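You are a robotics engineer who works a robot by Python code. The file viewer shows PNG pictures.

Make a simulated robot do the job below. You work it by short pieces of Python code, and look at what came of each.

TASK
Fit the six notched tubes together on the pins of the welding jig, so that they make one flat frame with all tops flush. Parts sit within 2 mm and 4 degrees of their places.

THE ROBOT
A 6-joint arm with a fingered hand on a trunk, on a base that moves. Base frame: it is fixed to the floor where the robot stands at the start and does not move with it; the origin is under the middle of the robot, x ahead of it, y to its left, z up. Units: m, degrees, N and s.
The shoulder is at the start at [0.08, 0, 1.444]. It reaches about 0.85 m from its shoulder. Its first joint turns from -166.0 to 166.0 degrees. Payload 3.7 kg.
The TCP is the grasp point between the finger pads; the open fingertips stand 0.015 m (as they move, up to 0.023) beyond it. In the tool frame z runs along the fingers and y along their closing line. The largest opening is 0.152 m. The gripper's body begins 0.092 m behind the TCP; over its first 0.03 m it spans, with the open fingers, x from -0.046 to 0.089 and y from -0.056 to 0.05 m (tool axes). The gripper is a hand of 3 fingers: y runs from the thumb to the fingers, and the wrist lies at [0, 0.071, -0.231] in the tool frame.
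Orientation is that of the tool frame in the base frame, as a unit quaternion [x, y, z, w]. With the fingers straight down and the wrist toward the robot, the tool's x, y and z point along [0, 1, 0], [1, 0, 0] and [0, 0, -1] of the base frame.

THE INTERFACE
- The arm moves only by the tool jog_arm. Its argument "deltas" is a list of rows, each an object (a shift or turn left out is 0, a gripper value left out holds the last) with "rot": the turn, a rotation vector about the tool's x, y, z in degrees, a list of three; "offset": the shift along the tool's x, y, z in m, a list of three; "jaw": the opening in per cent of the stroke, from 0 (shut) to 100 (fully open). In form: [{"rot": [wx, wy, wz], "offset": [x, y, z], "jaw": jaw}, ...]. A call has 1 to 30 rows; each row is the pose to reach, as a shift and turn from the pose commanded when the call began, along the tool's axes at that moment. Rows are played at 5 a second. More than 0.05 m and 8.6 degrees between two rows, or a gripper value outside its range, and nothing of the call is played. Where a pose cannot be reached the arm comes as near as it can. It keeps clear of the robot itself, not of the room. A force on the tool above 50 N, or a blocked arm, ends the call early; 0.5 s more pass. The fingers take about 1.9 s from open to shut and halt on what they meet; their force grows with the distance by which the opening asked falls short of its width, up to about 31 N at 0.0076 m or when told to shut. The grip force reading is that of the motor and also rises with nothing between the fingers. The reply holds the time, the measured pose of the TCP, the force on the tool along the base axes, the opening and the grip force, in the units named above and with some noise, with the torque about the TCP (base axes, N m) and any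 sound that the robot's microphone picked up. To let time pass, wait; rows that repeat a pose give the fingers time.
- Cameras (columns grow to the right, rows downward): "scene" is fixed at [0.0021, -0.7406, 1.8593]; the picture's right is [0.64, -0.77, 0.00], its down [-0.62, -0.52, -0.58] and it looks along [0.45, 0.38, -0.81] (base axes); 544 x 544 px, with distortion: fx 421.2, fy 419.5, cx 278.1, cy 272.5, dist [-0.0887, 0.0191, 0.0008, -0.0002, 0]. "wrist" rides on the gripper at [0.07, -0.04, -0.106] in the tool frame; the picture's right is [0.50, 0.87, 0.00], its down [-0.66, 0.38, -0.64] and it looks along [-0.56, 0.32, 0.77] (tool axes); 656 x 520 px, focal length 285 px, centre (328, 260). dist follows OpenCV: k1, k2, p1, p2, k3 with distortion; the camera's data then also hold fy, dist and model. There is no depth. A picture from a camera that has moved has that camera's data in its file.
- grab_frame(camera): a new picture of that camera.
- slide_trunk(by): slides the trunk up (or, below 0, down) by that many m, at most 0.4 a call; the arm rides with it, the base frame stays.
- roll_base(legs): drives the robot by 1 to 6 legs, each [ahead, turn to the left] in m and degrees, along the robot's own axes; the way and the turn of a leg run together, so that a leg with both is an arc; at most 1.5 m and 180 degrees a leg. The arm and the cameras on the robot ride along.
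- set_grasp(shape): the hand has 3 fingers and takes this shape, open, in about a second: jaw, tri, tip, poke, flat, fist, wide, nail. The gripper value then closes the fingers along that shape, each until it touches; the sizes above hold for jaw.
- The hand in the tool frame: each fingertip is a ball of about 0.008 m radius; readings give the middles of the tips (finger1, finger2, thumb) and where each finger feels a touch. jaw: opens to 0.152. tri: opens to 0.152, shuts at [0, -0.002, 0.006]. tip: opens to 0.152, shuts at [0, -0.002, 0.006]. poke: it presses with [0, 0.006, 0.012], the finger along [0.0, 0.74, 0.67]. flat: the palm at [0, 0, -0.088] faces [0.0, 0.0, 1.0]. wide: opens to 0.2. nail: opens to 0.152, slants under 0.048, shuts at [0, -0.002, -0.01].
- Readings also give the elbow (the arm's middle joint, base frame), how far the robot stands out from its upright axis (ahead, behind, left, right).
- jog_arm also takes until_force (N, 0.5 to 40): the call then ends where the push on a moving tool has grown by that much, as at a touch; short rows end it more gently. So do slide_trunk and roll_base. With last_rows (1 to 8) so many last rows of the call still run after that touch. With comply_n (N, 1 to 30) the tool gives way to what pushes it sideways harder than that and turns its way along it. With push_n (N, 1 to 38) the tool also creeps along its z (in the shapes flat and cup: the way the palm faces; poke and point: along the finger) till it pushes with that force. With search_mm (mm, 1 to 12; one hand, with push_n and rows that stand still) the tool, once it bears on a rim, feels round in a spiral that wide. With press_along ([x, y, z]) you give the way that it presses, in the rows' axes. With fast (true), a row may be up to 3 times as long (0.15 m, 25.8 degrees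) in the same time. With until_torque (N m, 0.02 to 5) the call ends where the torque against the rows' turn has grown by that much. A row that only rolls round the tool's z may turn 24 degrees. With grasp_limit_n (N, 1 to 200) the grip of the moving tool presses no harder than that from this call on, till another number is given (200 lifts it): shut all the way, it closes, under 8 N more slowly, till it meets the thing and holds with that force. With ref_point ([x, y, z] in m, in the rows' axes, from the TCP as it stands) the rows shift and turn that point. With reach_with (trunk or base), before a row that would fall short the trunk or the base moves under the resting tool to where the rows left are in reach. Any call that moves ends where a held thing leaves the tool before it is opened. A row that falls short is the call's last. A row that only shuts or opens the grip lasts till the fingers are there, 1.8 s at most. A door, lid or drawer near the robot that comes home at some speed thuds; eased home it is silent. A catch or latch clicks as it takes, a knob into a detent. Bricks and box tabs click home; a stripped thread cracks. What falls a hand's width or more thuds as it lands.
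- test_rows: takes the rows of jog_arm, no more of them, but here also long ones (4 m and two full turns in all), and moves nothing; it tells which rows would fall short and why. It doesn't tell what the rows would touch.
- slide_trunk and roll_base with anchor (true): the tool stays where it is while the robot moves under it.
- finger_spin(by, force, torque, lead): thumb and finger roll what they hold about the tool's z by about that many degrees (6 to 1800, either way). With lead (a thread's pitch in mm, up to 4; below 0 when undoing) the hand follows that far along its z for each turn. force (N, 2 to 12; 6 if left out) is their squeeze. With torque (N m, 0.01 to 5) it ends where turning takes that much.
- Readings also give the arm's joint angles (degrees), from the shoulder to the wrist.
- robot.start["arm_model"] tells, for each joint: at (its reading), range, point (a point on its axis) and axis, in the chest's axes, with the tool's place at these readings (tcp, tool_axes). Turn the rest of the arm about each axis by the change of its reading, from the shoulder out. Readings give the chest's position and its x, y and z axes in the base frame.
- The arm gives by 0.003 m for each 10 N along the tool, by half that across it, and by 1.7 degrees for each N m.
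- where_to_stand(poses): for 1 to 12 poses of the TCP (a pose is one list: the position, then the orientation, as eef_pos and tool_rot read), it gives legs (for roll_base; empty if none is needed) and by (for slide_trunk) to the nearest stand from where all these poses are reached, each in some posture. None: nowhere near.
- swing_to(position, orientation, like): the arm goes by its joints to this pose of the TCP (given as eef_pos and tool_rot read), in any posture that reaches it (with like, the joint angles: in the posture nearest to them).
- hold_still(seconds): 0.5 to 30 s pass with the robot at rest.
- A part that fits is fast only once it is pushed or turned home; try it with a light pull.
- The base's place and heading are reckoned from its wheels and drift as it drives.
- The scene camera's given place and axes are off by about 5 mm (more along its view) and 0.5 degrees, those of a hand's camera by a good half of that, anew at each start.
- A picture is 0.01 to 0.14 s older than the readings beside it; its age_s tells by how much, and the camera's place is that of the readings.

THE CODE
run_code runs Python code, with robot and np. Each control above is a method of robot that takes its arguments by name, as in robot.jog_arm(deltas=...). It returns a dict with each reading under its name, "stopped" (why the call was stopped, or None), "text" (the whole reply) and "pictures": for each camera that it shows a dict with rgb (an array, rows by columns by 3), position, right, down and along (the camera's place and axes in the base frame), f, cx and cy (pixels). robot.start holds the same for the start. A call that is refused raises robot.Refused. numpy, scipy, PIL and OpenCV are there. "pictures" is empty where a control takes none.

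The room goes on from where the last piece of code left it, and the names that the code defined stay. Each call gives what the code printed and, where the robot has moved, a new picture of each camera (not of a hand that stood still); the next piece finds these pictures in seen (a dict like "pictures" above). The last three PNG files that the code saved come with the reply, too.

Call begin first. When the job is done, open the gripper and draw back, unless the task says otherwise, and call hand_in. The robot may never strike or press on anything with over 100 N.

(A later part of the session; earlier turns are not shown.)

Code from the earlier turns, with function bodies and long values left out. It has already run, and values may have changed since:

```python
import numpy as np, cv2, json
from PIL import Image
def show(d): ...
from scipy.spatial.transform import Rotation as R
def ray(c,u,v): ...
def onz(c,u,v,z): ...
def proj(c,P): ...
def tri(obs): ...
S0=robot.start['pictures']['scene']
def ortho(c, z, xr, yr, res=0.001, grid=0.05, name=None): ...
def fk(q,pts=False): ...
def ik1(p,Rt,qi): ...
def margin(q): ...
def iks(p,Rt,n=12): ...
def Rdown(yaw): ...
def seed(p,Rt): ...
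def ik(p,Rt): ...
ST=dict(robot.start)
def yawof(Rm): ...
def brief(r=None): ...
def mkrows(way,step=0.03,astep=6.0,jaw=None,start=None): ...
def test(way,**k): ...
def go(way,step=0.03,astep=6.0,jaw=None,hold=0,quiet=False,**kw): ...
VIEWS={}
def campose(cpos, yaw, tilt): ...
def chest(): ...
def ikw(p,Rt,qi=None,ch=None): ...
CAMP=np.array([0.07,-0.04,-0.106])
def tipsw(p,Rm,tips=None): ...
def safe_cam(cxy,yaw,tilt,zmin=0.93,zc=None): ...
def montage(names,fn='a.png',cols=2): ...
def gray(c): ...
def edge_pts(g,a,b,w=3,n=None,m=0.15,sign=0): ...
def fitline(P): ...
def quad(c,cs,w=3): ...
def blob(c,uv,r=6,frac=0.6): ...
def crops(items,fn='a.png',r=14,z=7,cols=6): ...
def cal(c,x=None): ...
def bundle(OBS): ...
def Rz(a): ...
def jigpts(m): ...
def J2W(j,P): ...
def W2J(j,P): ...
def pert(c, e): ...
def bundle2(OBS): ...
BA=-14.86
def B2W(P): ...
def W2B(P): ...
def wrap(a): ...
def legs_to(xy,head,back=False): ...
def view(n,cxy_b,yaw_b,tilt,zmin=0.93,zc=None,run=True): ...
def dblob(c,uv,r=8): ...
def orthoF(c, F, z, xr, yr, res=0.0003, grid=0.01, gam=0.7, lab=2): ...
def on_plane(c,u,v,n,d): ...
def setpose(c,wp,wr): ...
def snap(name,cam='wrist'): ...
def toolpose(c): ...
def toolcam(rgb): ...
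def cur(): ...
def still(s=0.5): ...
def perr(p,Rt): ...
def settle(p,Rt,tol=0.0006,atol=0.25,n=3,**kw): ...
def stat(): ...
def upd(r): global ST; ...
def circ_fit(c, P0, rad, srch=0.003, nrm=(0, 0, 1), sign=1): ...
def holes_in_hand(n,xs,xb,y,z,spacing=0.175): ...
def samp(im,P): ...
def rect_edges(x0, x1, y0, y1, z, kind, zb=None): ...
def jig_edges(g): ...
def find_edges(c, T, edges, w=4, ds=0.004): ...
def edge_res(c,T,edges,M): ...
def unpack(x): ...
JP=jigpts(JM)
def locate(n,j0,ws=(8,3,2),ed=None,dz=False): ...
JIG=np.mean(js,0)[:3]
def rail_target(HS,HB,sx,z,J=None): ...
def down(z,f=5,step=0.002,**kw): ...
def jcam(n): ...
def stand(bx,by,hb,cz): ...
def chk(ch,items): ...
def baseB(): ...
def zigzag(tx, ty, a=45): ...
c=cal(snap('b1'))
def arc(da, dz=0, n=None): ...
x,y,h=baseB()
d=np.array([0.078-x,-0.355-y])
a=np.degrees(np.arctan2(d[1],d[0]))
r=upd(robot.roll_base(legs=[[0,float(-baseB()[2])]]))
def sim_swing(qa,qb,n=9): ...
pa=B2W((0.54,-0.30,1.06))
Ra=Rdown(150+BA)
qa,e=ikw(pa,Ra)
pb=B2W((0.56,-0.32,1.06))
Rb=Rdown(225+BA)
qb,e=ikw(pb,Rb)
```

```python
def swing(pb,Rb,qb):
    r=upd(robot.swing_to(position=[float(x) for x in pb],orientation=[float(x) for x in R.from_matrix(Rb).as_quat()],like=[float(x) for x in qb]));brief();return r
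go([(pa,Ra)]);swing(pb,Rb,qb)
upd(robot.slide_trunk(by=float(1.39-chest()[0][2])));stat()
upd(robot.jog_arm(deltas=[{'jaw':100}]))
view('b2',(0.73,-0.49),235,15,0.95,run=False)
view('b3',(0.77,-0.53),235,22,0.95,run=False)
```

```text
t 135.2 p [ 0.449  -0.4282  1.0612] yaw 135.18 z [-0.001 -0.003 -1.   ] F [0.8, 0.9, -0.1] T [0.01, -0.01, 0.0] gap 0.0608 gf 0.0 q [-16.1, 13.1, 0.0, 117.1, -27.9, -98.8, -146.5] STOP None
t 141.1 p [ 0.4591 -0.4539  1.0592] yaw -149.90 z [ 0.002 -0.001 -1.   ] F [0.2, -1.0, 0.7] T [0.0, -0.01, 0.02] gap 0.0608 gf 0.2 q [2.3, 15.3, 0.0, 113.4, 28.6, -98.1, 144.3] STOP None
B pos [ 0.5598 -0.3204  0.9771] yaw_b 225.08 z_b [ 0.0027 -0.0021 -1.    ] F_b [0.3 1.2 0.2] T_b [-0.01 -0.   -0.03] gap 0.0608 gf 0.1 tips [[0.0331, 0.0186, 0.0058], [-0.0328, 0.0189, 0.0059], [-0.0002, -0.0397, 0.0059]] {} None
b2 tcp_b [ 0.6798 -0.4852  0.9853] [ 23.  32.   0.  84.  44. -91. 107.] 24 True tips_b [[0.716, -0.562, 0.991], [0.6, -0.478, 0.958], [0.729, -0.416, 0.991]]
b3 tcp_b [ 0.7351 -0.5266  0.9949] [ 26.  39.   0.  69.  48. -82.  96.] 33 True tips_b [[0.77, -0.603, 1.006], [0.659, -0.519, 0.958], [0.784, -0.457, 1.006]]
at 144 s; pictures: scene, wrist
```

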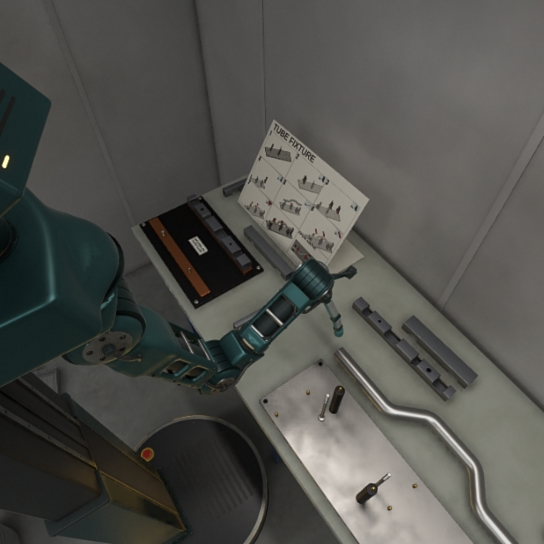

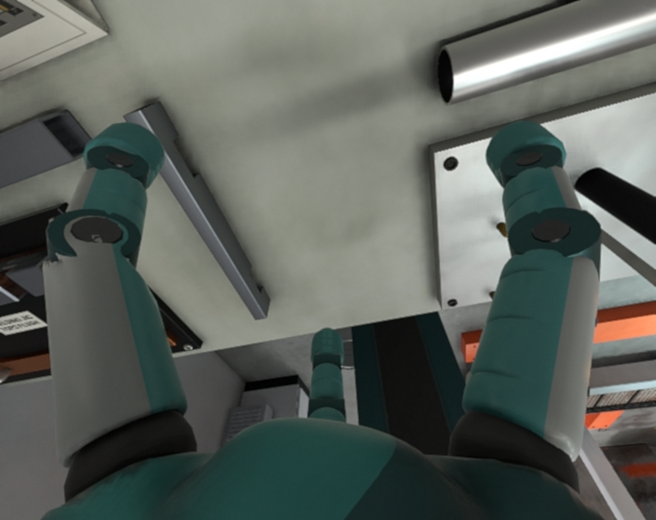

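```python
def body_spheres(q,ch,tips=None):
    p,Rm,pts=fk(q,True);cp,cR=ch;pts=pts@cR.T+cp;p=cR@p+cp;Rm=cR@Rm;S=[]
    for t in np.linspace(0.3,1,4): S.append(('upper',pts[1]+(pts[3]-pts[1])*t,0.065))
    for t in np.linspace(0,1,5): S.append(('fore',pts[4]+(pts[5]-pts[4])*t,0.055))
    for t in np.linspace(0,1,4): S.append(('wrist',pts[5]+(p+Rm@[0,0,-0.125]-pts[5])*t,0.055))
    S.append(('cam',p+Rm@(CAMP*1.08),0.025))
    for tp in np.array(ST['fingertips'] if tips is None else tips):
        d=tp[:2]/np.linalg.norm(tp[:2]);r=np.linalg.norm(tp[:2]);kn=np.r_[d*(0.05+0.25*r),-0.04]
        for t in (0,0.5,1): S.append(('finger',p+Rm@(tp+(kn-tp)*t),0.009+0.005*t))
        S.append(('finger',p+Rm@np.r_[d*0.05,-0.08],0.016))
    return S
def d_sign(P):
    a=np.array([0.668,0,0.853]);u=np.array([0.163,0,0.245]);L=np.linalg.norm(u);u/=L
    Q=a+u*np.clip((P-a)@u,0,L);Q[1]=np.clip(P[1],-0.212,0.208);return np.linalg.norm(P-Q)
def d_post(P):
    return min(np.linalg.norm(P-[x,y,np.clip(P[2],0.86,1.025)])-0.012 for x,y in ((0.478,-0.53),(0.445,-0.527),(0.403,-0.715),(0.44,-0.715)))
def clear(q,ch=None,tips=None):
    S=[(n,W2B(P),r) for n,P,r in body_spheres(q,ch or chest(),tips)]
    f=lambda L:(lambda m:(m[1],round(float(m[0]),3)))(min(L))
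    return dict(sign=f([(d_sign(P)-r,n) for n,P,r in S]),post=f([(d_post(P)-r,n) for n,P,r in S]),bench=f([(P[2]-r-0.905,n) for n,P,r in S if n!='finger']))
def chkway(way,ch=None,tips=None,step=0.04,start=None,verbose=False):
    ch=ch or chest();p0,R0=start or cur();q=np.array(ST['joint angles']) if start is None else None;worst={};mm=99;ee=0
    for r in mkrows(way,step,8,start=(p0,R0)):
        q,e=ikw(p0+R0@r['offset'],R0@R.from_rotvec(np.radians(r['rot'])).as_matrix(),q,ch);mm=min(mm,margin(q));ee=max(ee,e)
        for k,v in clear(q,ch,tips).items():
            if k not in worst or v[1]<worst[k][1]: worst[k]=v
    print('path: margin %.0f err %.4f'%(mm,ee),worst,'end q',np.round(q));return ee<1e-3 and mm>1.5,worst
def view(n,cxy_b,yaw_b,tilt,zmin=0.93,zc=None,run=True,via=[]):
    pp,RR=safe_cam(B2W(cxy_b),yaw_b+BA,tilt,zmin,zc);print(n,'tcp_b',W2B(pp));way=via+[(pp,RR)]
    ok,w=chkway(way)
    if run and ok and min(v[1] for v in w.values())>0.02:
        r=go(way,hold=2,quiet=True);still(0.6);snap(n);return not r['stopped']
    print('not run');return False
view('b2',(0.73,-0.49),235,15,0.95,via=[(B2W((0.66,-0.40,0.99)),Rdown(230+BA))])
view('b3',(0.79,-0.55),235,15,0.95)
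view('b4',(0.79,-0.50),200,10,0.93)
montage([n for n in ['b2','b3','b4'] if n in VIEWS])
```

```text
b2 tcp_b [ 0.6798 -0.4852  0.9853]
path: margin 16 err 0.0000 {'sign': ('finger', 0.101), 'post': ('fore', 0.044), 'bench': ('upper', 0.109)} end q [ 23.  32.   0.  84.  44. -91. 107.]
b3 tcp_b [ 0.7398 -0.5452  0.9853]
path: margin 26 err 0.0000 {'sign': ('finger', 0.215), 'post': ('fore', 0.048), 'bench': ('wrist', 0.146)} end q [ 27.  48.   0.  53.  45. -82.  94.]
b4 tcp_b [ 0.7435 -0.4605  0.9583]
path: margin 29 err 0.0000 {'sign': ('finger', 0.19), 'post': ('fore', 0.062), 'bench': ('wrist', 0.121)} end q [ 12.  38.   0.  68.  18. -64. 143.]
at 152 s; pictures: scene, wrist, a.png
```

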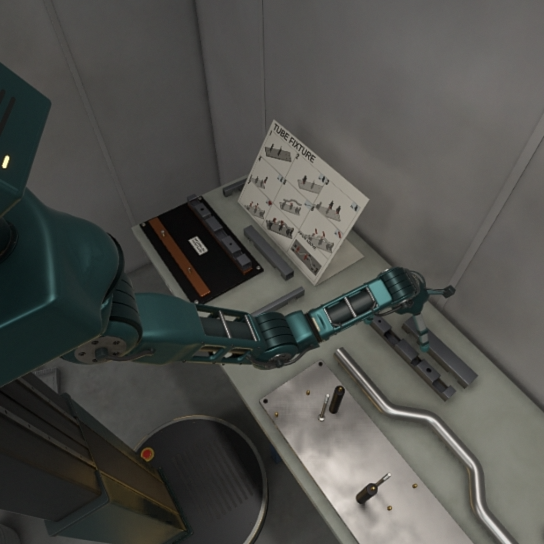

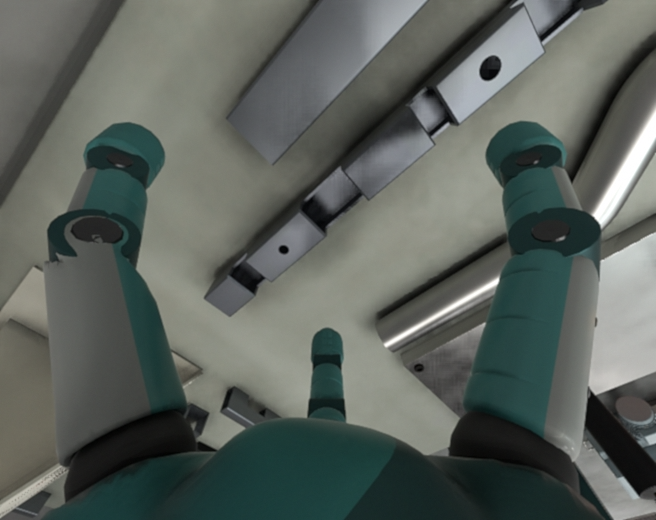

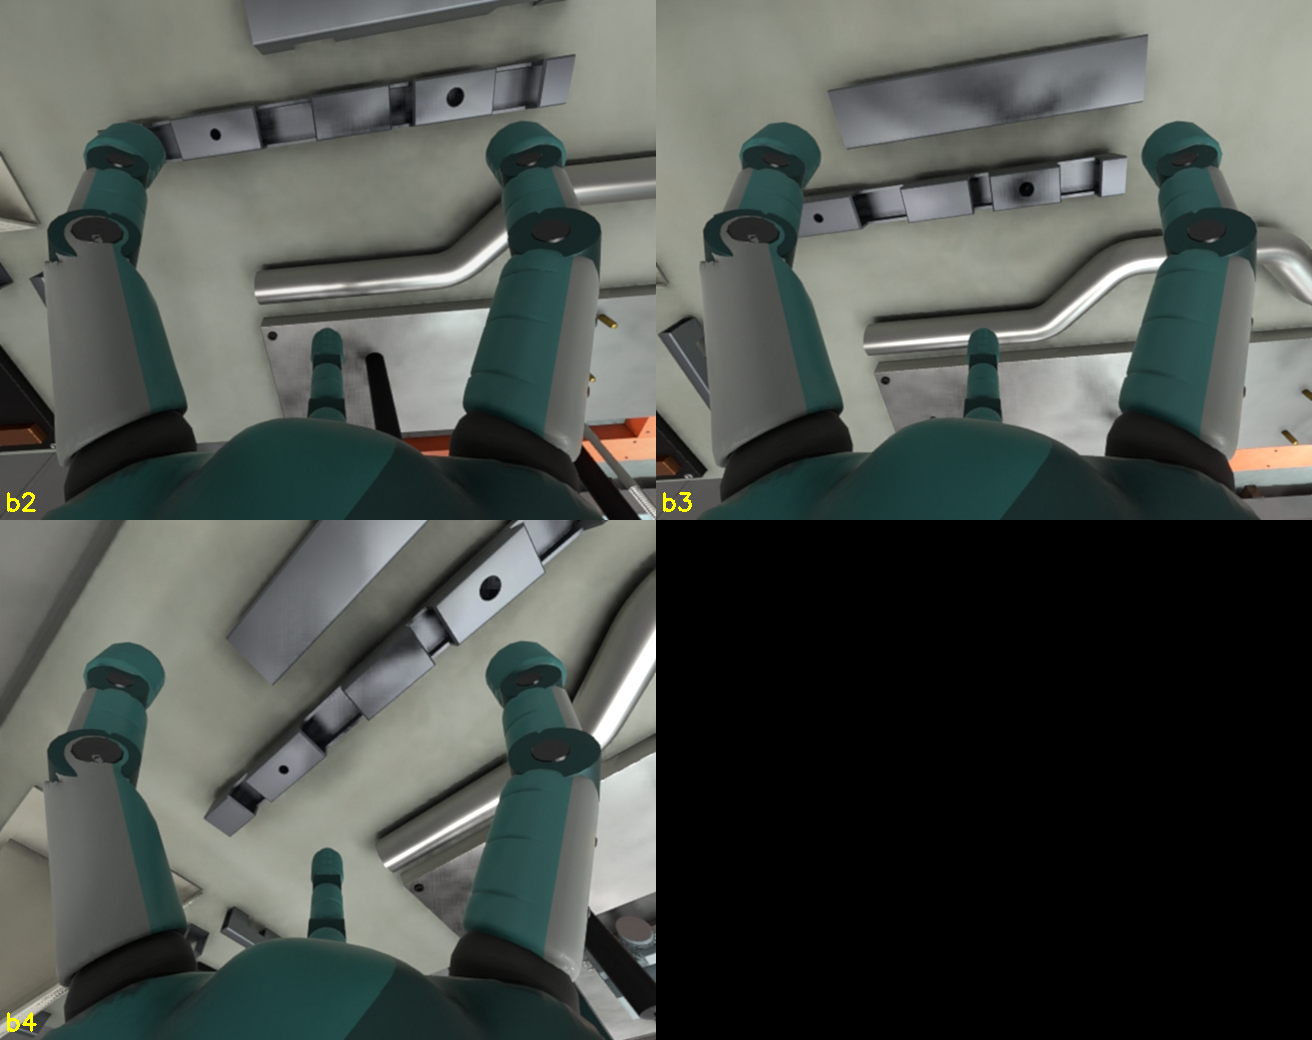

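```python
ZT=0.8802
for n,us,ub in (('b2',(215,134),(455,97)),('b3',(162,217),(370,189)),('b4',(283,249),(490,67))):
    c=cal(VIEWS[n]);a=circ_fit(c,onz(c,*us,ZT),0.0042,0.002);b=circ_fit(c,onz(c,*ub,ZT),0.0062,0.002);print(n,W2B(a[0]),W2B(b[0]),np.linalg.norm(a[0]-b[0]),a[1:],b[1:])
c=cal(VIEWS['b4']);print('edge',[W2B(onz(c,*uv,0.8505)) for uv in [(122,5),(2,205),(100,5)]])
F=(0,0,BA-90)
Image.fromarray(np.vstack([orthoF(cal(VIEWS[n]),F,ZT,(0.31,0.70),(0.705,0.84),res=0.0003) for n in ('b2','b3')])).save('a.png')
```

```text
b2 [ 0.7342 -0.4061  0.8802] [ 0.7422 -0.5806  0.8802] 0.17469212927410888 (0.0038999999999999994, np.float64(7.965409836732886)) (0.0059499999999999996, np.float64(8.612168974902646))
b3 [ 0.7338 -0.4066  0.8802] [ 0.7418 -0.5812  0.8802] 0.17485209322315537 (0.0038999999999999994, np.float64(7.234579258256584)) (0.0059, np.float64(5.880780513520347))
b4 [ 0.7334 -0.4062  0.8802] [ 0.7414 -0.5811  0.8802] 0.1751127039959922 (0.0038999999999999994, np.float64(7.920261681903373)) (0.005999999999999999, np.float64(11.084768867483675))
edge [array([ 0.9084, -0.4352,  0.8505]), array([ 0.9048, -0.2428,  0.8505]), array([ 0.9171, -0.4249,  0.8505])]
at 152 s; pictures: a.png
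```

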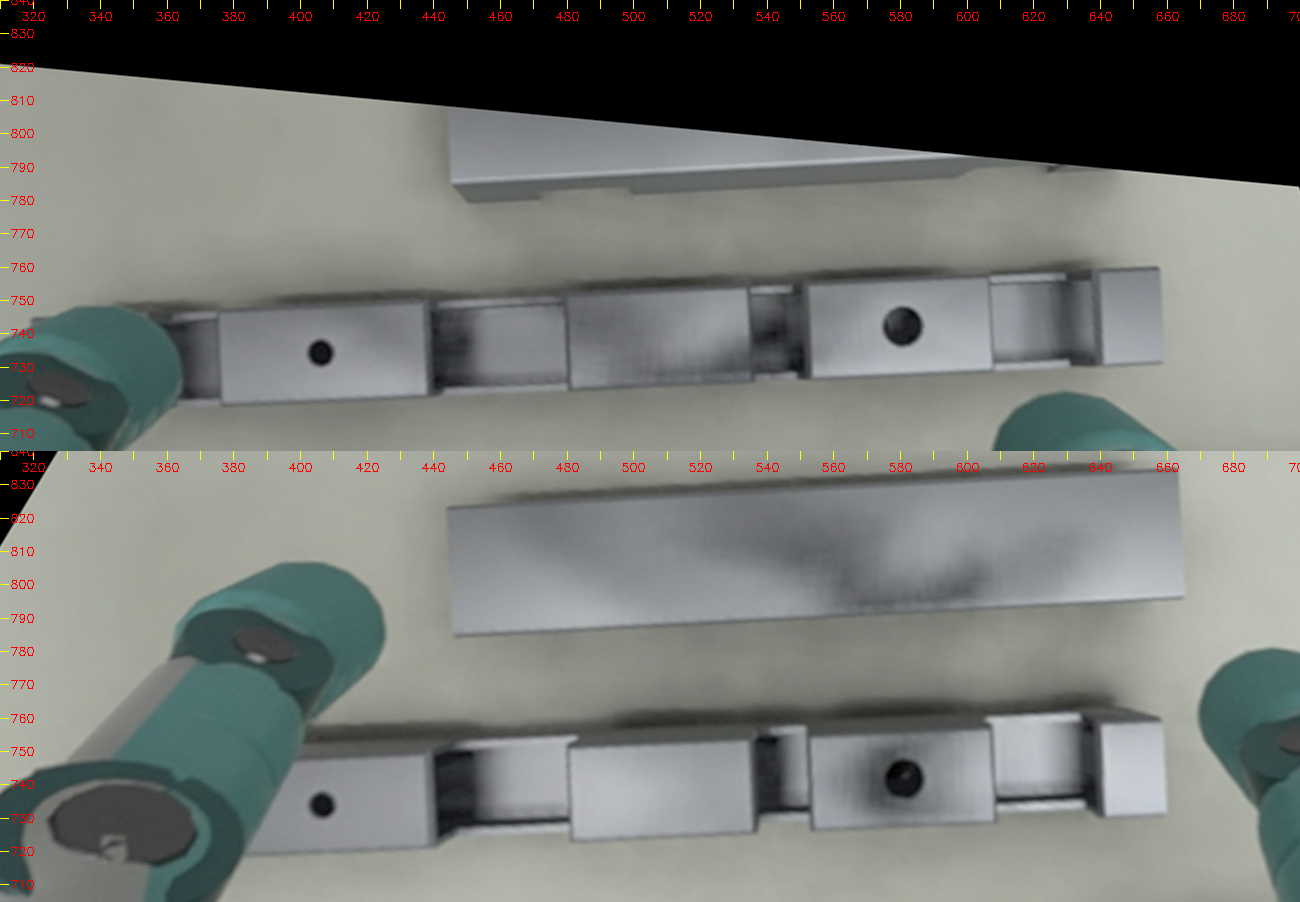

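```python
def thumb_prof(n,x=0.0):
    c=toolcam(VIEWS[n]['rgb']);res=0.00025;ys=np.arange(-0.11,0.0,res);zs=np.arange(-0.08,0.025,res);Y,Z=np.meshgrid(ys,zs)
    uv=proj(c,np.stack([np.full(Y.size,x),Y.ravel(),Z.ravel()],1)).astype(np.float32)
    im=cv2.remap(np.ascontiguousarray(c['rgb']),uv[:,0].reshape(Y.shape),uv[:,1].reshape(Y.shape),cv2.INTER_CUBIC)
    for y in range(-110,1,10):
        for z in range(-80,25,10): cv2.drawMarker(im,(int((y/1000+0.11)/res),int((z/1000+0.08)/res)),(255,255,0),0,4,1)
        cv2.putText(im,str(y),(int((y/1000+0.11)/res)-12,12),0,0.35,(255,0,0),1)
    for z in range(-70,25,10): cv2.putText(im,str(z),(2,int((z/1000+0.08)/res)+4),0,0.35,(255,0,0),1)
    t=VIEWS[n]['st']['fingertips'][2];cv2.circle(im,(int((t[1]+0.11)/res),int((t[2]+0.08)/res)),int(0.008/res),(255,0,0),1)
    return im
Image.fromarray(np.vstack([np.hstack([thumb_prof(n,x) for n in ('g0','g2','f20')]) for x in (0,0.008)])).save('a.png')
```

```text
at 152 s; pictures: a.png
```

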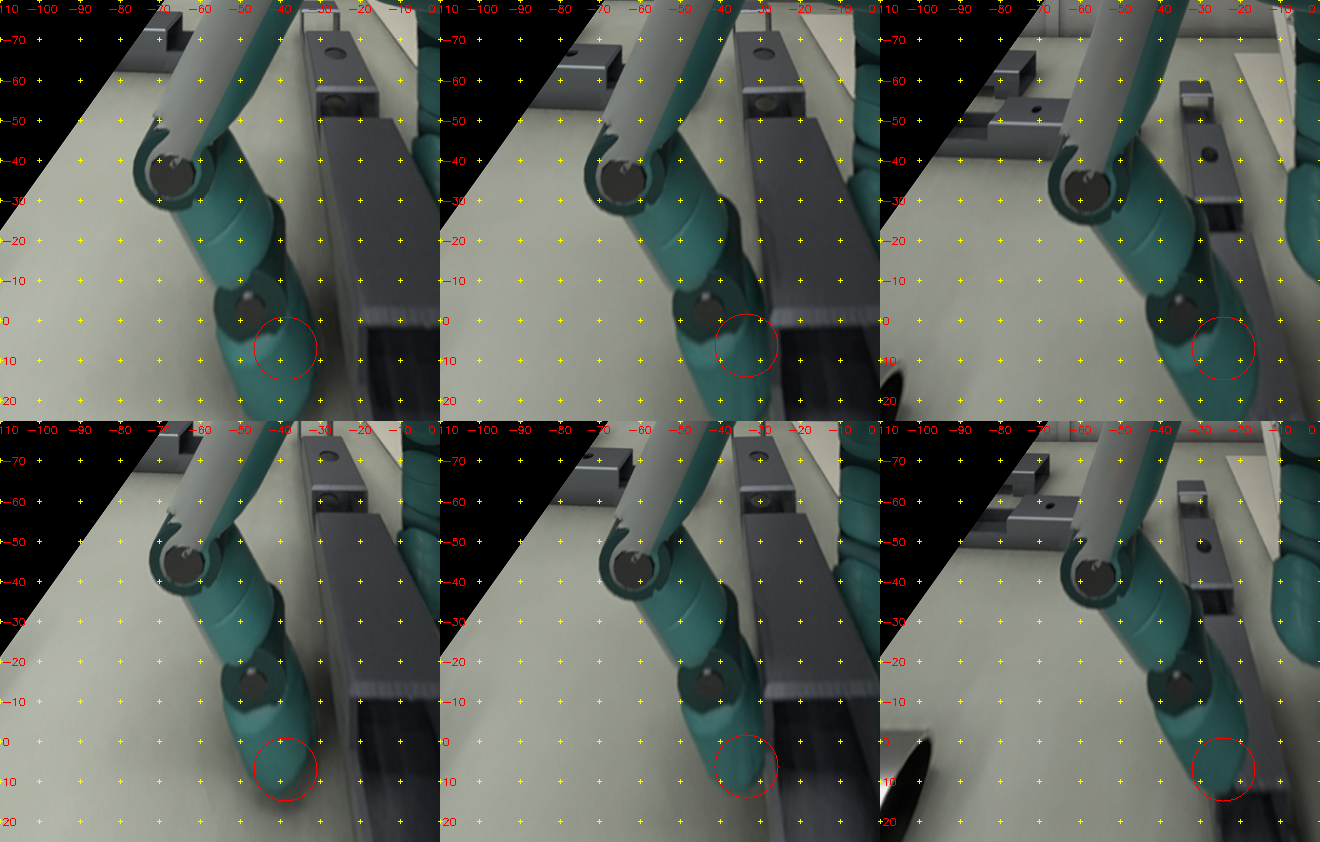

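```python
def grasp_pose(cb,yaw_b,off,z):
    Rt=Rdown(yaw_b+BA);p=B2W((cb[0],cb[1],z))-Rt@[0,off,0];return p,Rt
def approach(cb,yaw_b,off=-0.011,jaw=40,zg=0.8668,zh=0.902,via=[]):
    ph,Rt=grasp_pose(cb,yaw_b,off,zh);pg,_=grasp_pose(cb,yaw_b,off,zg)
    upd(robot.jog_arm(deltas=[{'jaw':jaw}]*2))
    way=via+[(ph+[0,0,0.03],Rt),(ph,Rt)];ok,w=chkway(way+[(pg,Rt)])
    if not ok or min(v[1] for v in w.values())<0.004: print('NOT RUN');return False
    r=go(way,step=0.02,hold=2,quiet=True)
    if r['stopped']: return False
    settle(ph,Rt,tol=0.0007,atol=0.3,n=2)
    r=go([(pg,Rt)],step=0.003,until_force=4.0,hold=1,quiet=True);stat();return not r['stopped']
def close(f=25,j0=40):
    js=[j for j in (45,38,32,26,20,14,8) if j<j0-3]+[0,0,0]
    r=upd(robot.jog_arm(deltas=[{'jaw':j} for j in js],grasp_limit_n=f));stat();return r
ok=approach((0.7375,-0.488),182.6);snap('g3')
```

```text
path: margin 13 err 0.0000 {'sign': ('wrist', 0.202), 'post': ('fore', 0.059), 'bench': ('wrist', 0.032)} end q [ 15.  43.   0.  40.  16. -46. 154.]
settle err mm [ 0.8  1.9 -0.1] deg [-0.   -0.18  0.07] F [1.4, -0.2, 0.3]
B pos [ 0.7262 -0.4887  0.8671] yaw_b 182.79 z_b [ 0.0014 -0.0038 -1.    ] F_b [ 0.3 -0.2  0.3] T_b [ 0.    0.   -0.03] gap 0.0609 gf 0.0 tips [[0.0327, 0.0187, 0.0057], [-0.0338, 0.0191, 0.0057], [-0.0001, -0.0393, 0.0061]] {} None
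at 160 s; pictures: scene, wrist
```

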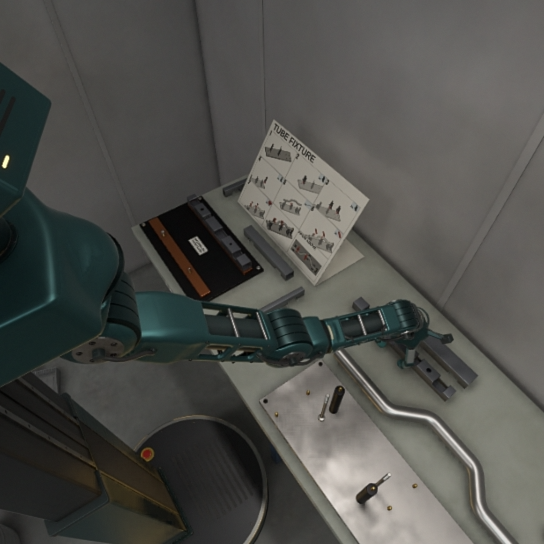

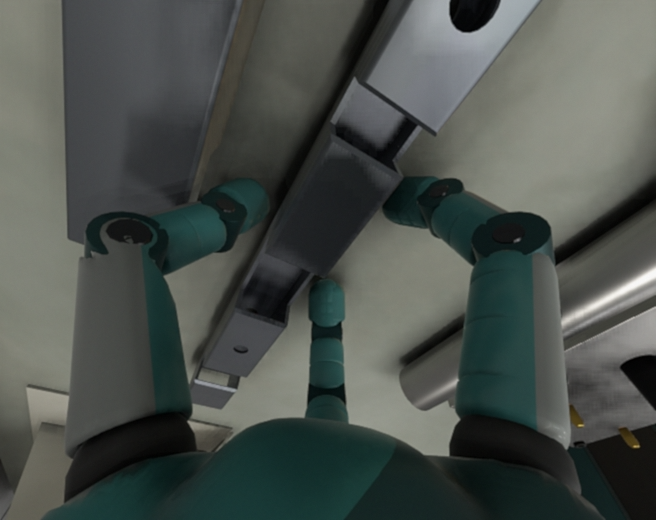

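```python
close();snap('g4');p,Rm=cur()
r=go([(p+[0,0,0.02],Rm),(p+[0,0,0.06],Rm)],step=0.005,hold=2,quiet=True);still();stat();snap('g5')
way=[(B2W((0.70,-0.46,0.93)),Rdown(205+BA)),(B2W((0.64,-0.38,0.93)),Rdown(240+BA)),(B2W((0.58,-0.305,0.92)),Rdown(270+BA)),(B2W((0.58,-0.305,0.866)),Rdown(270+BA))]
chkway(way);montage(['g4','g5'])
```

```text
B pos [ 0.7265 -0.4882  0.8666] yaw_b 182.78 z_b [ 0.0015 -0.004  -1.    ] F_b [-0.7 -0.  -0.1] T_b [0.01 0.   0.  ] gap 0.0442 gf 25.2 tips [[0.0152, 0.0084, 0.0023], [-0.0143, 0.009, 0.0001], [0.0002, -0.0316, 0.0051]] {'touch': [[0.0146, 0.0028, 0.0045], [-0.014, 0.0032, 0.0053], [0.0003, -0.0266, 0.0046]]} None
B pos [ 0.727  -0.4868  0.9266] yaw_b 182.73 z_b [ 0.0061 -0.0014 -1.    ] F_b [ 0.  -0.2 -4.8] T_b [-0.01  0.02 -0.01] gap 0.0454 gf 25.6 tips [[0.0161, 0.0087, 0.0015], [-0.0151, 0.0093, 0.0021], [0.0, -0.0312, 0.0044]] {'touch': [[0.0147, 0.0026, 0.0049], [-0.0146, 0.0032, 0.0038], [0.0002, -0.0275, 0.005]]} None
path: margin 7 err 0.0000 {'sign': ('cam', 0.07), 'post': ('fore', 0.062), 'bench': ('wrist', 0.031)} end q [   3.   21.    0.   79.   41. -100.   95.]
at 168 s; pictures: scene, wrist, a.png
```

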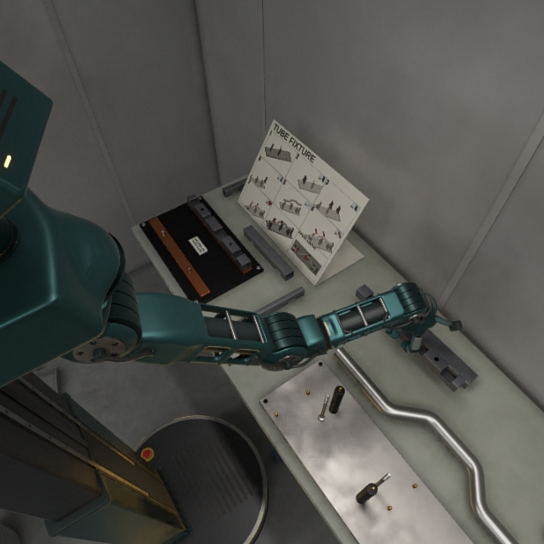

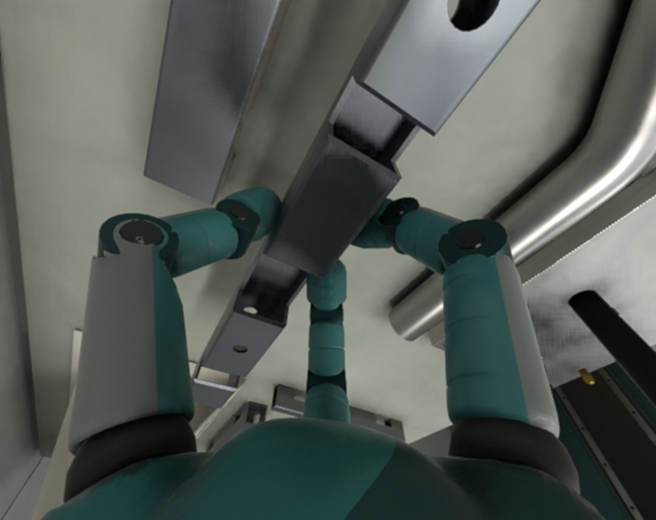

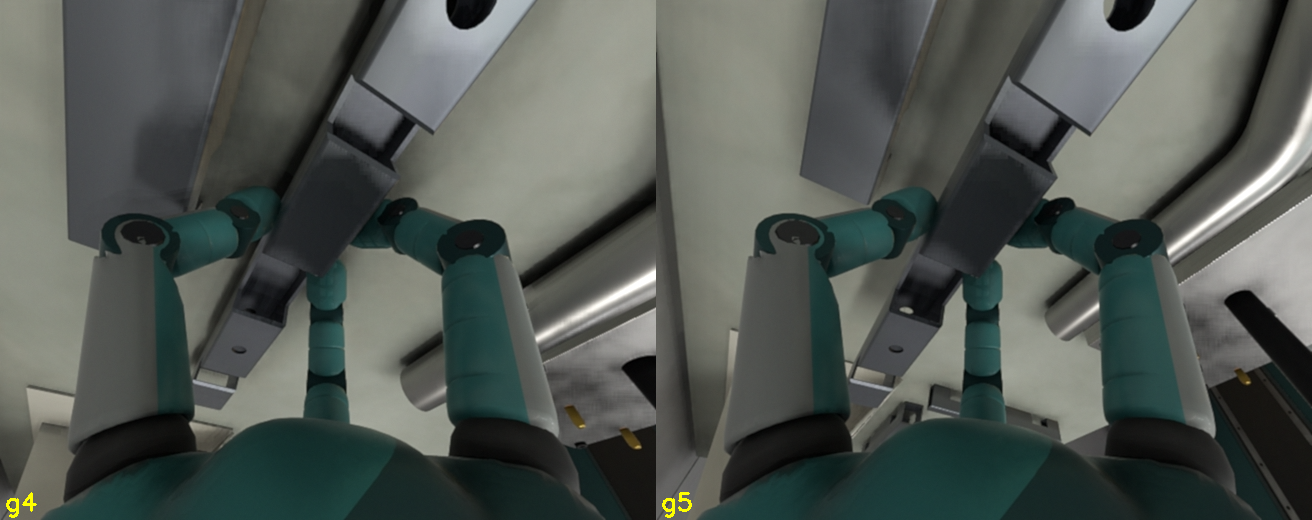

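```python
r=go(way[:3],step=0.012,astep=4,hold=2);stat()
if not r['stopped']:
    pt=B2W((0.58,-0.305,0.88));go([(pt,Rdown(270+BA))],step=0.008,hold=2,quiet=True);settle(pt,Rdown(270+BA),n=1,tol=0.001)
    down(0.861,6,0.0015);still();stat()
```

```text
t 173.3 p [ 0.4822 -0.4452  0.9187] yaw -104.82 z [-0.002  0.    -1.   ] F [0.4, -0.3, -4.8] T [-0.07, 0.0, 0.02] gap 0.0461 gf 24.8 q [2.8, 22.7, 0.0, 88.4, 42.5, -108.1, 101.7] STOP None
B pos [ 0.5801 -0.3058  0.9191] yaw_b 270.03 z_b [-0.0024  0.0002 -1.    ] F_b [-0.3 -0.3 -4.8] T_b [-0.07 -0.02  0.02] gap 0.0461 gf 24.8 tips [[0.0162, 0.0087, 0.0008], [-0.0163, 0.0089, 0.002], [0.0001, -0.031, 0.0037]] {'touch': [[0.0164, 0.0035, 0.0047], [-0.0157, 0.0028, 0.0043], [0.0008, -0.0266, 0.0041]]} None
settle err mm [ 0.9 -0.2  0.5] deg [-0.1   0.53  0.05] F [0.7, -0.2, -5.1]
B pos [ 0.5791 -0.3045  0.8654] yaw_b 269.92 z_b [ 0.0101  0.001  -0.9999] F_b [ 0.5 -0.6 -1.9] T_b [-0.09  0.01  0.02] gap 0.0461 gf 24.8 tips [[0.0156, 0.0091, 0.0017], [-0.0163, 0.009, 0.0012], [0.0001, -0.031, 0.0037]] {'touch': [[0.0157, 0.0035, 0.0056], [-0.0152, 0.0028, 0.0039], [0.0002, -0.0267, 0.0039]]} stopped in row 13: the force on the tool changed by as much as was asked; the commanded pose now lies on the row's line, as far along as the tool got
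B pos [ 0.5791 -0.3045  0.8655] yaw_b 269.92 z_b [ 0.0098  0.001  -1.    ] F_b [-0.  -0.1 -1.8] T_b [-0.1   0.05  0.  ] gap 0.0458 gf 25.0 tips [[0.0156, 0.0091, 0.0017], [-0.0163, 0.009, 0.0012], [0.0001, -0.031, 0.0037]] {'touch': [[0.0168, 0.003, 0.0046], [-0.0164, 0.0037, 0.0041], [0.0002, -0.0268, 0.0044]]} None
at 181 s; pictures: scene, wrist
```

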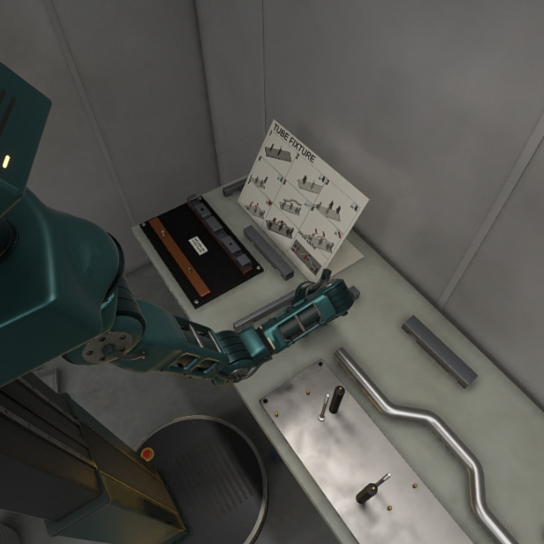

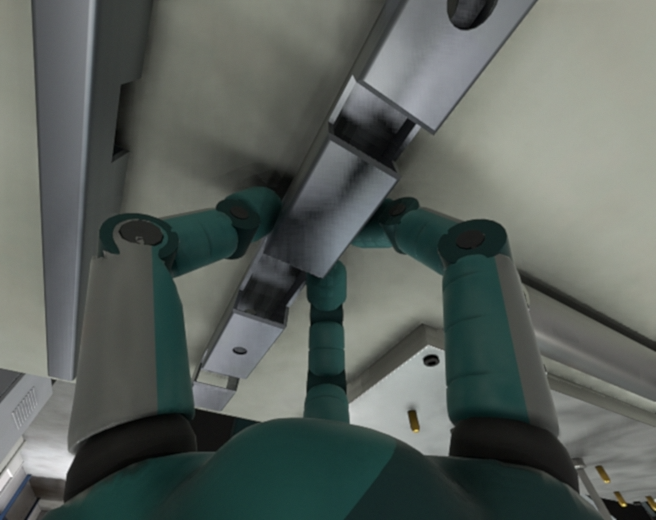

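```python
def release(jaw=40,up=0.06):
    upd(robot.jog_arm(deltas=[{'jaw':jaw}]*3));stat();p,Rm=cur();return go([(p+[0,0,up],Rm)],step=0.01,quiet=True)
release()
upd(robot.slide_trunk(by=float(1.44-chest()[0][2])))
pa=B2W((0.56,-0.32,1.04));Ra=Rdown(225+BA);ok,w=chkway([(pa,Ra)])
if ok:
    go([(pa,Ra)],quiet=True)
    pb=B2W((0.55,-0.30,1.04));Rb=Rdown(140+BA);qb,e=ikw(pb,Rb);print(qb,e);sim_swing(np.array(ST['joint angles']),qb,5)
    if e<1e-3: swing(pb,Rb,qb)
upd(robot.jog_arm(deltas=[{'jaw':100}]))
view('b5',(0.575,-0.285),150,14,0.94)
```

```text
B pos [ 0.5788 -0.3033  0.8663] yaw_b 270.00 z_b [ 0.0089  0.0023 -1.    ] F_b [ 0.2 -0.4  0.1] T_b [-0.03  0.02  0.  ] gap 0.0616 gf 0.0 tips [[0.0338, 0.0189, 0.0055], [-0.0332, 0.0187, 0.0057], [0.0006, -0.0389, 0.0066]] {'touch': [None, [-0.0329, 0.0185, 0.0166], None]} None
path: margin 8 err 0.0000 {'sign': ('cam', 0.136), 'post': ('fore', 0.133), 'bench': ('wrist', 0.151)} end q [   2.   17.    0.  115.   29. -101.  146.]
[ -16.7255   16.9359    0.      114.7762  -33.4488 -104.1013 -140.1785] 2.0702977761050657e-12
0.00 tcp [ 0.56  -0.321  1.042] cam [ 0.64 -0.34  1.15] z [-0. -0. -1.] wrist [ 0.51 -0.37  1.27]
0.25 tcp [ 0.655 -0.373  1.082] cam [ 0.64 -0.27  1.17] z [ 0.63 -0.4  -0.67] wrist [ 0.51 -0.34  1.27]
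0.50 tcp [ 0.698 -0.303  1.124] cam [ 0.58 -0.24  1.12] z [ 0.93  0.04 -0.35] wrist [ 0.51 -0.31  1.27]
0.75 tcp [ 0.644 -0.239  1.08 ] cam [ 0.53 -0.3   1.09] z [ 0.59  0.45 -0.67] wrist [ 0.5  -0.28  1.27]
1.00 tcp [ 0.55 -0.3   1.04] cam [ 0.54 -0.38  1.15] z [-0.  0. -1.] wrist [ 0.5  -0.25  1.27]
t 194.0 p [ 0.4538 -0.4302  1.04  ] yaw 125.02 z [ 0.003 -0.001 -1.   ] F [-0.1, -1.0, -0.4] T [-0.03, 0.01, 0.01] gap 0.0612 gf 0.1 q [-16.9, 16.8, 0.0, 115.0, -33.7, -104.2, -140.1] STOP None
b5 tcp_b [ 0.5754 -0.2324  0.9738]
path: margin 15 err 0.0000 {'sign': ('finger', 0.097), 'post': ('cam', 0.184), 'bench': ('wrist', 0.135)} end q [ -31.   21.    0.   89.  -45.  -91. -133.]
at 198 s; pictures: scene, wrist
```

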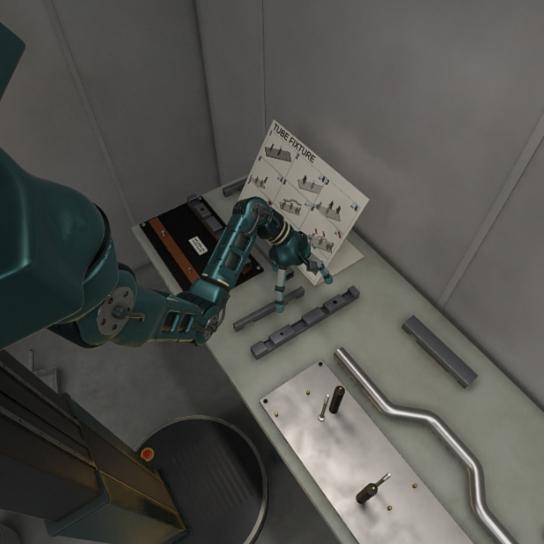

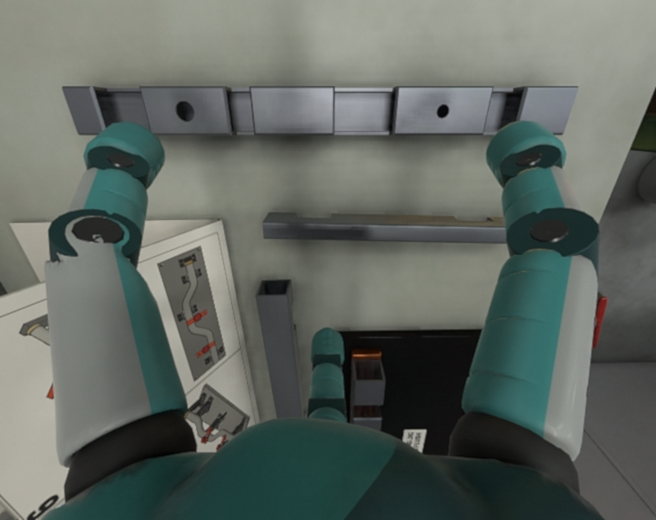

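```python
c=cal(VIEWS['b5']);a=circ_fit(c,onz(c,442,111,ZT),0.004,0.002);b=circ_fit(c,onz(c,184,112,ZT),0.006,0.002);A_,B_=W2B(a[0]),W2B(b[0]);d=(B_-A_)/np.linalg.norm(B_-A_)
print(A_,B_,np.linalg.norm(A_-B_));cb=A_+d*0.082;ang=np.degrees(np.arctan2(d[1],d[0]));print(cb,ang)
upd(robot.slide_trunk(by=float(1.465-chest()[0][2])))
ok=approach(cb,90+ang)
if ok:
    close();snap('g6');p,Rm=cur()
    r=go([(p+[0,0,0.025],Rm)],step=0.005,hold=2,quiet=True);still();stat();snap('g7')
    for n in ('g6','g7'): HS,HB=holes_in_hand(n,0.082,-0.093,-0.012,-0.0132)
```

```text
[ 0.4985 -0.2922  0.8802] [ 0.6733 -0.292   0.8802] 0.17483560042383492
[ 0.5805 -0.2921  0.8802] 0.08272907595864133
path: margin 9 err 0.0000 {'sign': ('finger', 0.058), 'post': ('cam', 0.17), 'bench': ('wrist', 0.032)} end q [-19.  28.   0.  50. -38. -93. -69.]
settle err mm [-1.   0.5 -1.2] deg [ 0.05 -0.52 -0.13] F [0.3, -0.5, 0.8]
B pos [ 0.5805 -0.2805  0.8664] yaw_b 89.87 z_b [-0.0009  0.     -1.    ] F_b [0.7 0.3 2.5] T_b [ 0.04  0.03 -0.01] gap 0.0604 gf 0.1 tips [[0.0328, 0.0192, 0.0062], [-0.0324, 0.0186, 0.0046], [0.0004, -0.0399, 0.0061]] {'touch': [[0.0326, 0.0193, 0.016], [-0.033, 0.0182, 0.0152], None]} None
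B pos [ 0.5805 -0.2805  0.8651] yaw_b 89.87 z_b [ 0.0033  0.0007 -1.    ] F_b [0.1 0.7 0.9] T_b [-0.07  0.    0.  ] gap 0.0414 gf 24.8 tips [[0.0127, 0.0068, 0.0005], [-0.012, 0.0065, 0.0015], [0.0002, -0.0341, 0.0069]] {'touch': [[0.011, 0.0011, 0.0061], [-0.011, 0.0011, 0.0067], [0.0, -0.0287, 0.0056]]} None
B pos [ 0.5806 -0.2797  0.8896] yaw_b 89.81 z_b [ 0.0021  0.0073 -1.    ] F_b [-0.1  0.2 -4.8] T_b [0.09 0.   0.01] gap 0.041 gf 25.1 tips [[0.0107, 0.0066, 0.0002], [-0.0112, 0.0077, 0.0015], [0.0002, -0.0341, 0.0069]] {'touch': [[0.0109, 0.0008, 0.0055], [-0.0109, 0.0013, 0.006], [0.0006, -0.0289, 0.0063]]} None
g6 raw [ 0.0822 -0.0145 -0.0132] [-0.0951 -0.0145 -0.0132] r 0.0043 0.0063 score 9.1 4.0 scaled [ 0.0821 -0.0148 -0.0144] [-0.0929 -0.0148 -0.0144]
g7 raw [ 0.0824 -0.0153 -0.0132] [-0.0958 -0.0144 -0.0132] r 0.0042 0.0063 score 9.3 4.1 scaled [ 0.0822 -0.0158 -0.0149] [-0.0928 -0.0149 -0.0149]
at 214 s; pictures: scene, wrist
```

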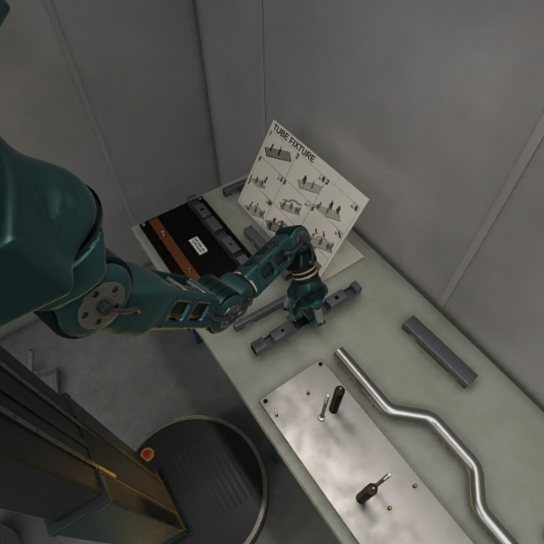

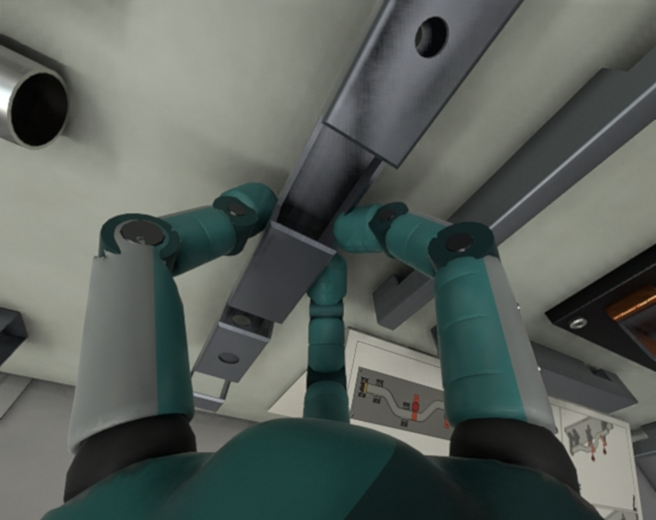

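```python
way1=[(B2W((0.58,-0.281,0.93)),Rdown(95+BA)),(B2W((0.53,-0.27,0.965)),Rdown(115+BA)),(B2W((0.48,-0.19,0.985)),Rdown(160+BA)),(B2W((0.45,-0.10,0.995)),Rdown(180+BA))]
ok,w=chkway(way1)
for pp,R_ in way1: print('ends',W2B(pp+R_@[0.17,-0.015,0]),W2B(pp+R_@[-0.17,-0.015,0]))
if ok:
    r=go(way1,step=0.012,astep=4,hold=1,quiet=True)
    if not r['stopped']:
        upd(robot.slide_trunk(by=-0.045));stat()
        way2=[(B2W((0.45,0.05,0.95)),Rdown(180+BA))];ok,w=chkway(way2+[(B2W((0.385,0.107,0.885)),Rdown(180+BA))])
        if ok:
            go(way2,step=0.015,hold=2,quiet=True);still();stat();snap('h5');js=[locate('h5',JIG,ws=(14,6,3,2))]
```

```text
path: margin 11 err 0.0000 {'sign': ('finger', 0.084), 'post': ('cam', 0.16), 'bench': ('wrist', 0.075)} end q [ -50.    9.    0.  109.  -29.  -89. -138.]
ends [ 0.412  -0.3108  0.93  ] [ 0.7507 -0.2811  0.93  ]
ends [ 0.3823 -0.3554  0.965 ] [ 0.6904 -0.2117  0.965 ]
ends [ 0.436  -0.3549  0.985 ] [ 0.5522 -0.0354  0.985 ]
ends [ 0.465 -0.27   0.995] [0.465 0.07  0.995]
B pos [ 0.45   -0.1009  0.9503] yaw_b 180.15 z_b [-0.0018  0.0012 -1.    ] F_b [ 1.3  0.3 -5.4] T_b [-0.01  0.07 -0.01] gap 0.0407 gf 24.3 tips [[0.0109, 0.0065, 0.0012], [-0.0113, 0.0061, 0.0009], [0.0002, -0.0341, 0.0069]] {'touch': [[0.0105, 0.0003, 0.0063], [-0.0108, 0.0009, 0.0058], [-0.0004, -0.0304, 0.0058]]} None
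path: margin 26 err 0.0000 {'sign': ('finger', 0.194), 'post': ('upper', 0.272), 'bench': ('wrist', 0.05)} end q [ -72.   35.    0.   52.  -39.  -76. -103.]
B pos [0.45   0.0497 0.9494] yaw_b 180.14 z_b [-0.0019  0.0009 -1.    ] F_b [-0.2  0.  -4.6] T_b [ 0.01  0.05 -0.05] gap 0.0404 gf 24.9 tips [[0.0109, 0.0065, 0.0012], [-0.0113, 0.0061, 0.0009], [0.0002, -0.0341, 0.0069]] {'touch': [[0.01, -0.001, 0.0065], [-0.0114, -0.001, 0.0063], [-0.0001, -0.0299, 0.0053]]} None
h5 n 176 med 0.15 centre_b [0.4618 0.1095] ang 0.94 dz 0.0002 sd [0.08 0.15 0.06 0.13]
at 226 s; pictures: scene, wrist
```

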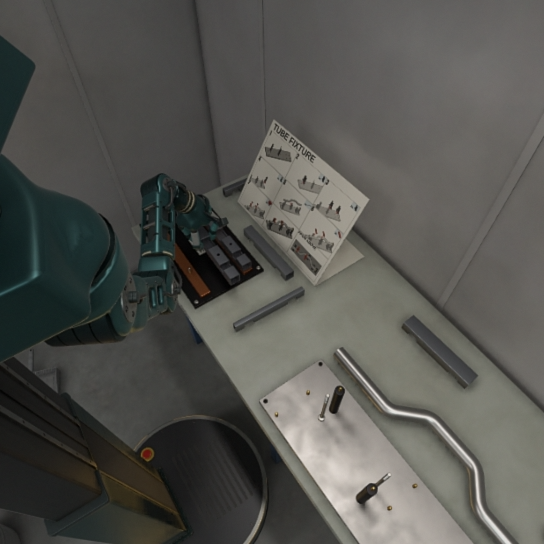

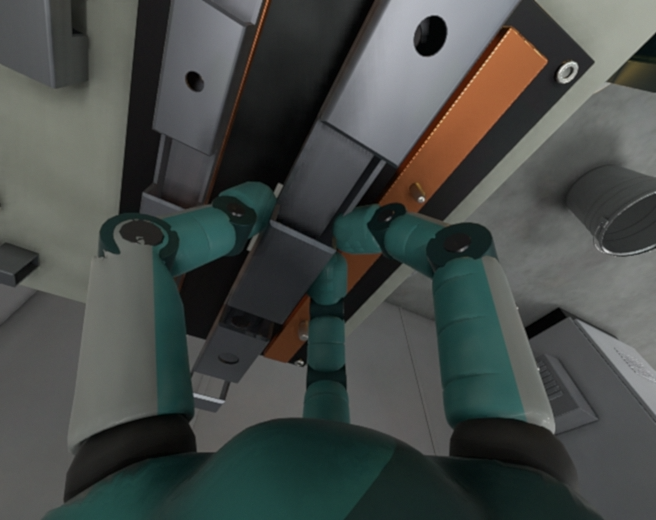

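```python
go([(B2W((0.345,0.10,0.93)),Rdown(181+BA))],step=0.015,hold=2,quiet=True);still();snap('h6');js.append(locate('h6',js[0]))
JIG=np.mean(js,0)[:3]
HS,HB=holes_in_hand('h6',0.082,-0.093,-0.015,-0.0148)
pt,Rt=rail_target(HS,HB,-1,0.9095);print(W2B(pt),yawof(Rt)-BA)
go([(pt+[0,0,0.012],Rt),(pt,Rt)],step=0.006,hold=2,quiet=True);settle(pt,Rt,tol=0.0005,atol=0.25);still();stat();snap('h7');j4=locate('h7',JIG)
HS,HB=holes_in_hand('h7',0.082,-0.093,-0.015,-0.0148)
p,Rm=toolpose(VIEWS['h7'])
for J in (j4,JIG): print('holes in jig frame',W2J(J,p+Rm@HS),W2J(J,p+Rm@HB),'pins',JP['pNR'],JP['pNL'])
montage(['h6','h7'])
```

```text
h6 n 122 med 0.21 centre_b [0.4631 0.1095] ang 1.12 dz -0.0006 sd [0.11 0.18 0.07 0.28]
h6 raw [ 0.0824 -0.0163 -0.0148] [-0.0942 -0.0149 -0.0148] r 0.0042 0.0063 score 10.9 3.0 scaled [ 0.0823 -0.0165 -0.0156] [-0.0927 -0.0151 -0.0156]
[0.3765 0.1071 0.9095] 180.57534851614145
settle err mm [-0.1 -0.9 -0.2] deg [0.15 0.05 0.2 ] F [-0.2, -0.6, -4.7]
B pos [0.3766 0.1079 0.9096] yaw_b 180.37 z_b [ 0.0009 -0.0026 -1.    ] F_b [ 0.2 -0.  -4.8] T_b [0.03 0.06 0.03] gap 0.0408 gf 24.4 tips [[0.0109, 0.0065, 0.0012], [-0.0113, 0.0061, 0.0009], [0.0002, -0.0341, 0.0069]] {'touch': [[0.0103, 0.0009, 0.0061], [-0.0107, -0.0006, 0.0057], [0.0009, -0.0297, 0.0053]]} None
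h7 n 69 med 0.17 centre_b [0.4619 0.1099] ang 0.79 dz -0.0004 sd [0.15 0.17 0.17 0.33]
h7 raw [ 0.0824 -0.0165 -0.0148] [-0.0951 -0.0147 -0.0148] r 0.0041 0.0063 score 11.5 3.0 scaled [ 0.0823 -0.0168 -0.0161] [-0.0927 -0.0151 -0.0161]
holes in jig frame [-0.0691 -0.0831  0.926 ] [-0.0696  0.0919  0.9255] pins [-0.0701 -0.0834  0.8895] [-0.0701  0.0917  0.8894]
holes in jig frame [-0.07   -0.0824  0.926 ] [-0.0697  0.0926  0.9255] pins [-0.0701 -0.0834  0.8895] [-0.0701  0.0917  0.8894]
at 236 s; pictures: scene, wrist, a.png
```

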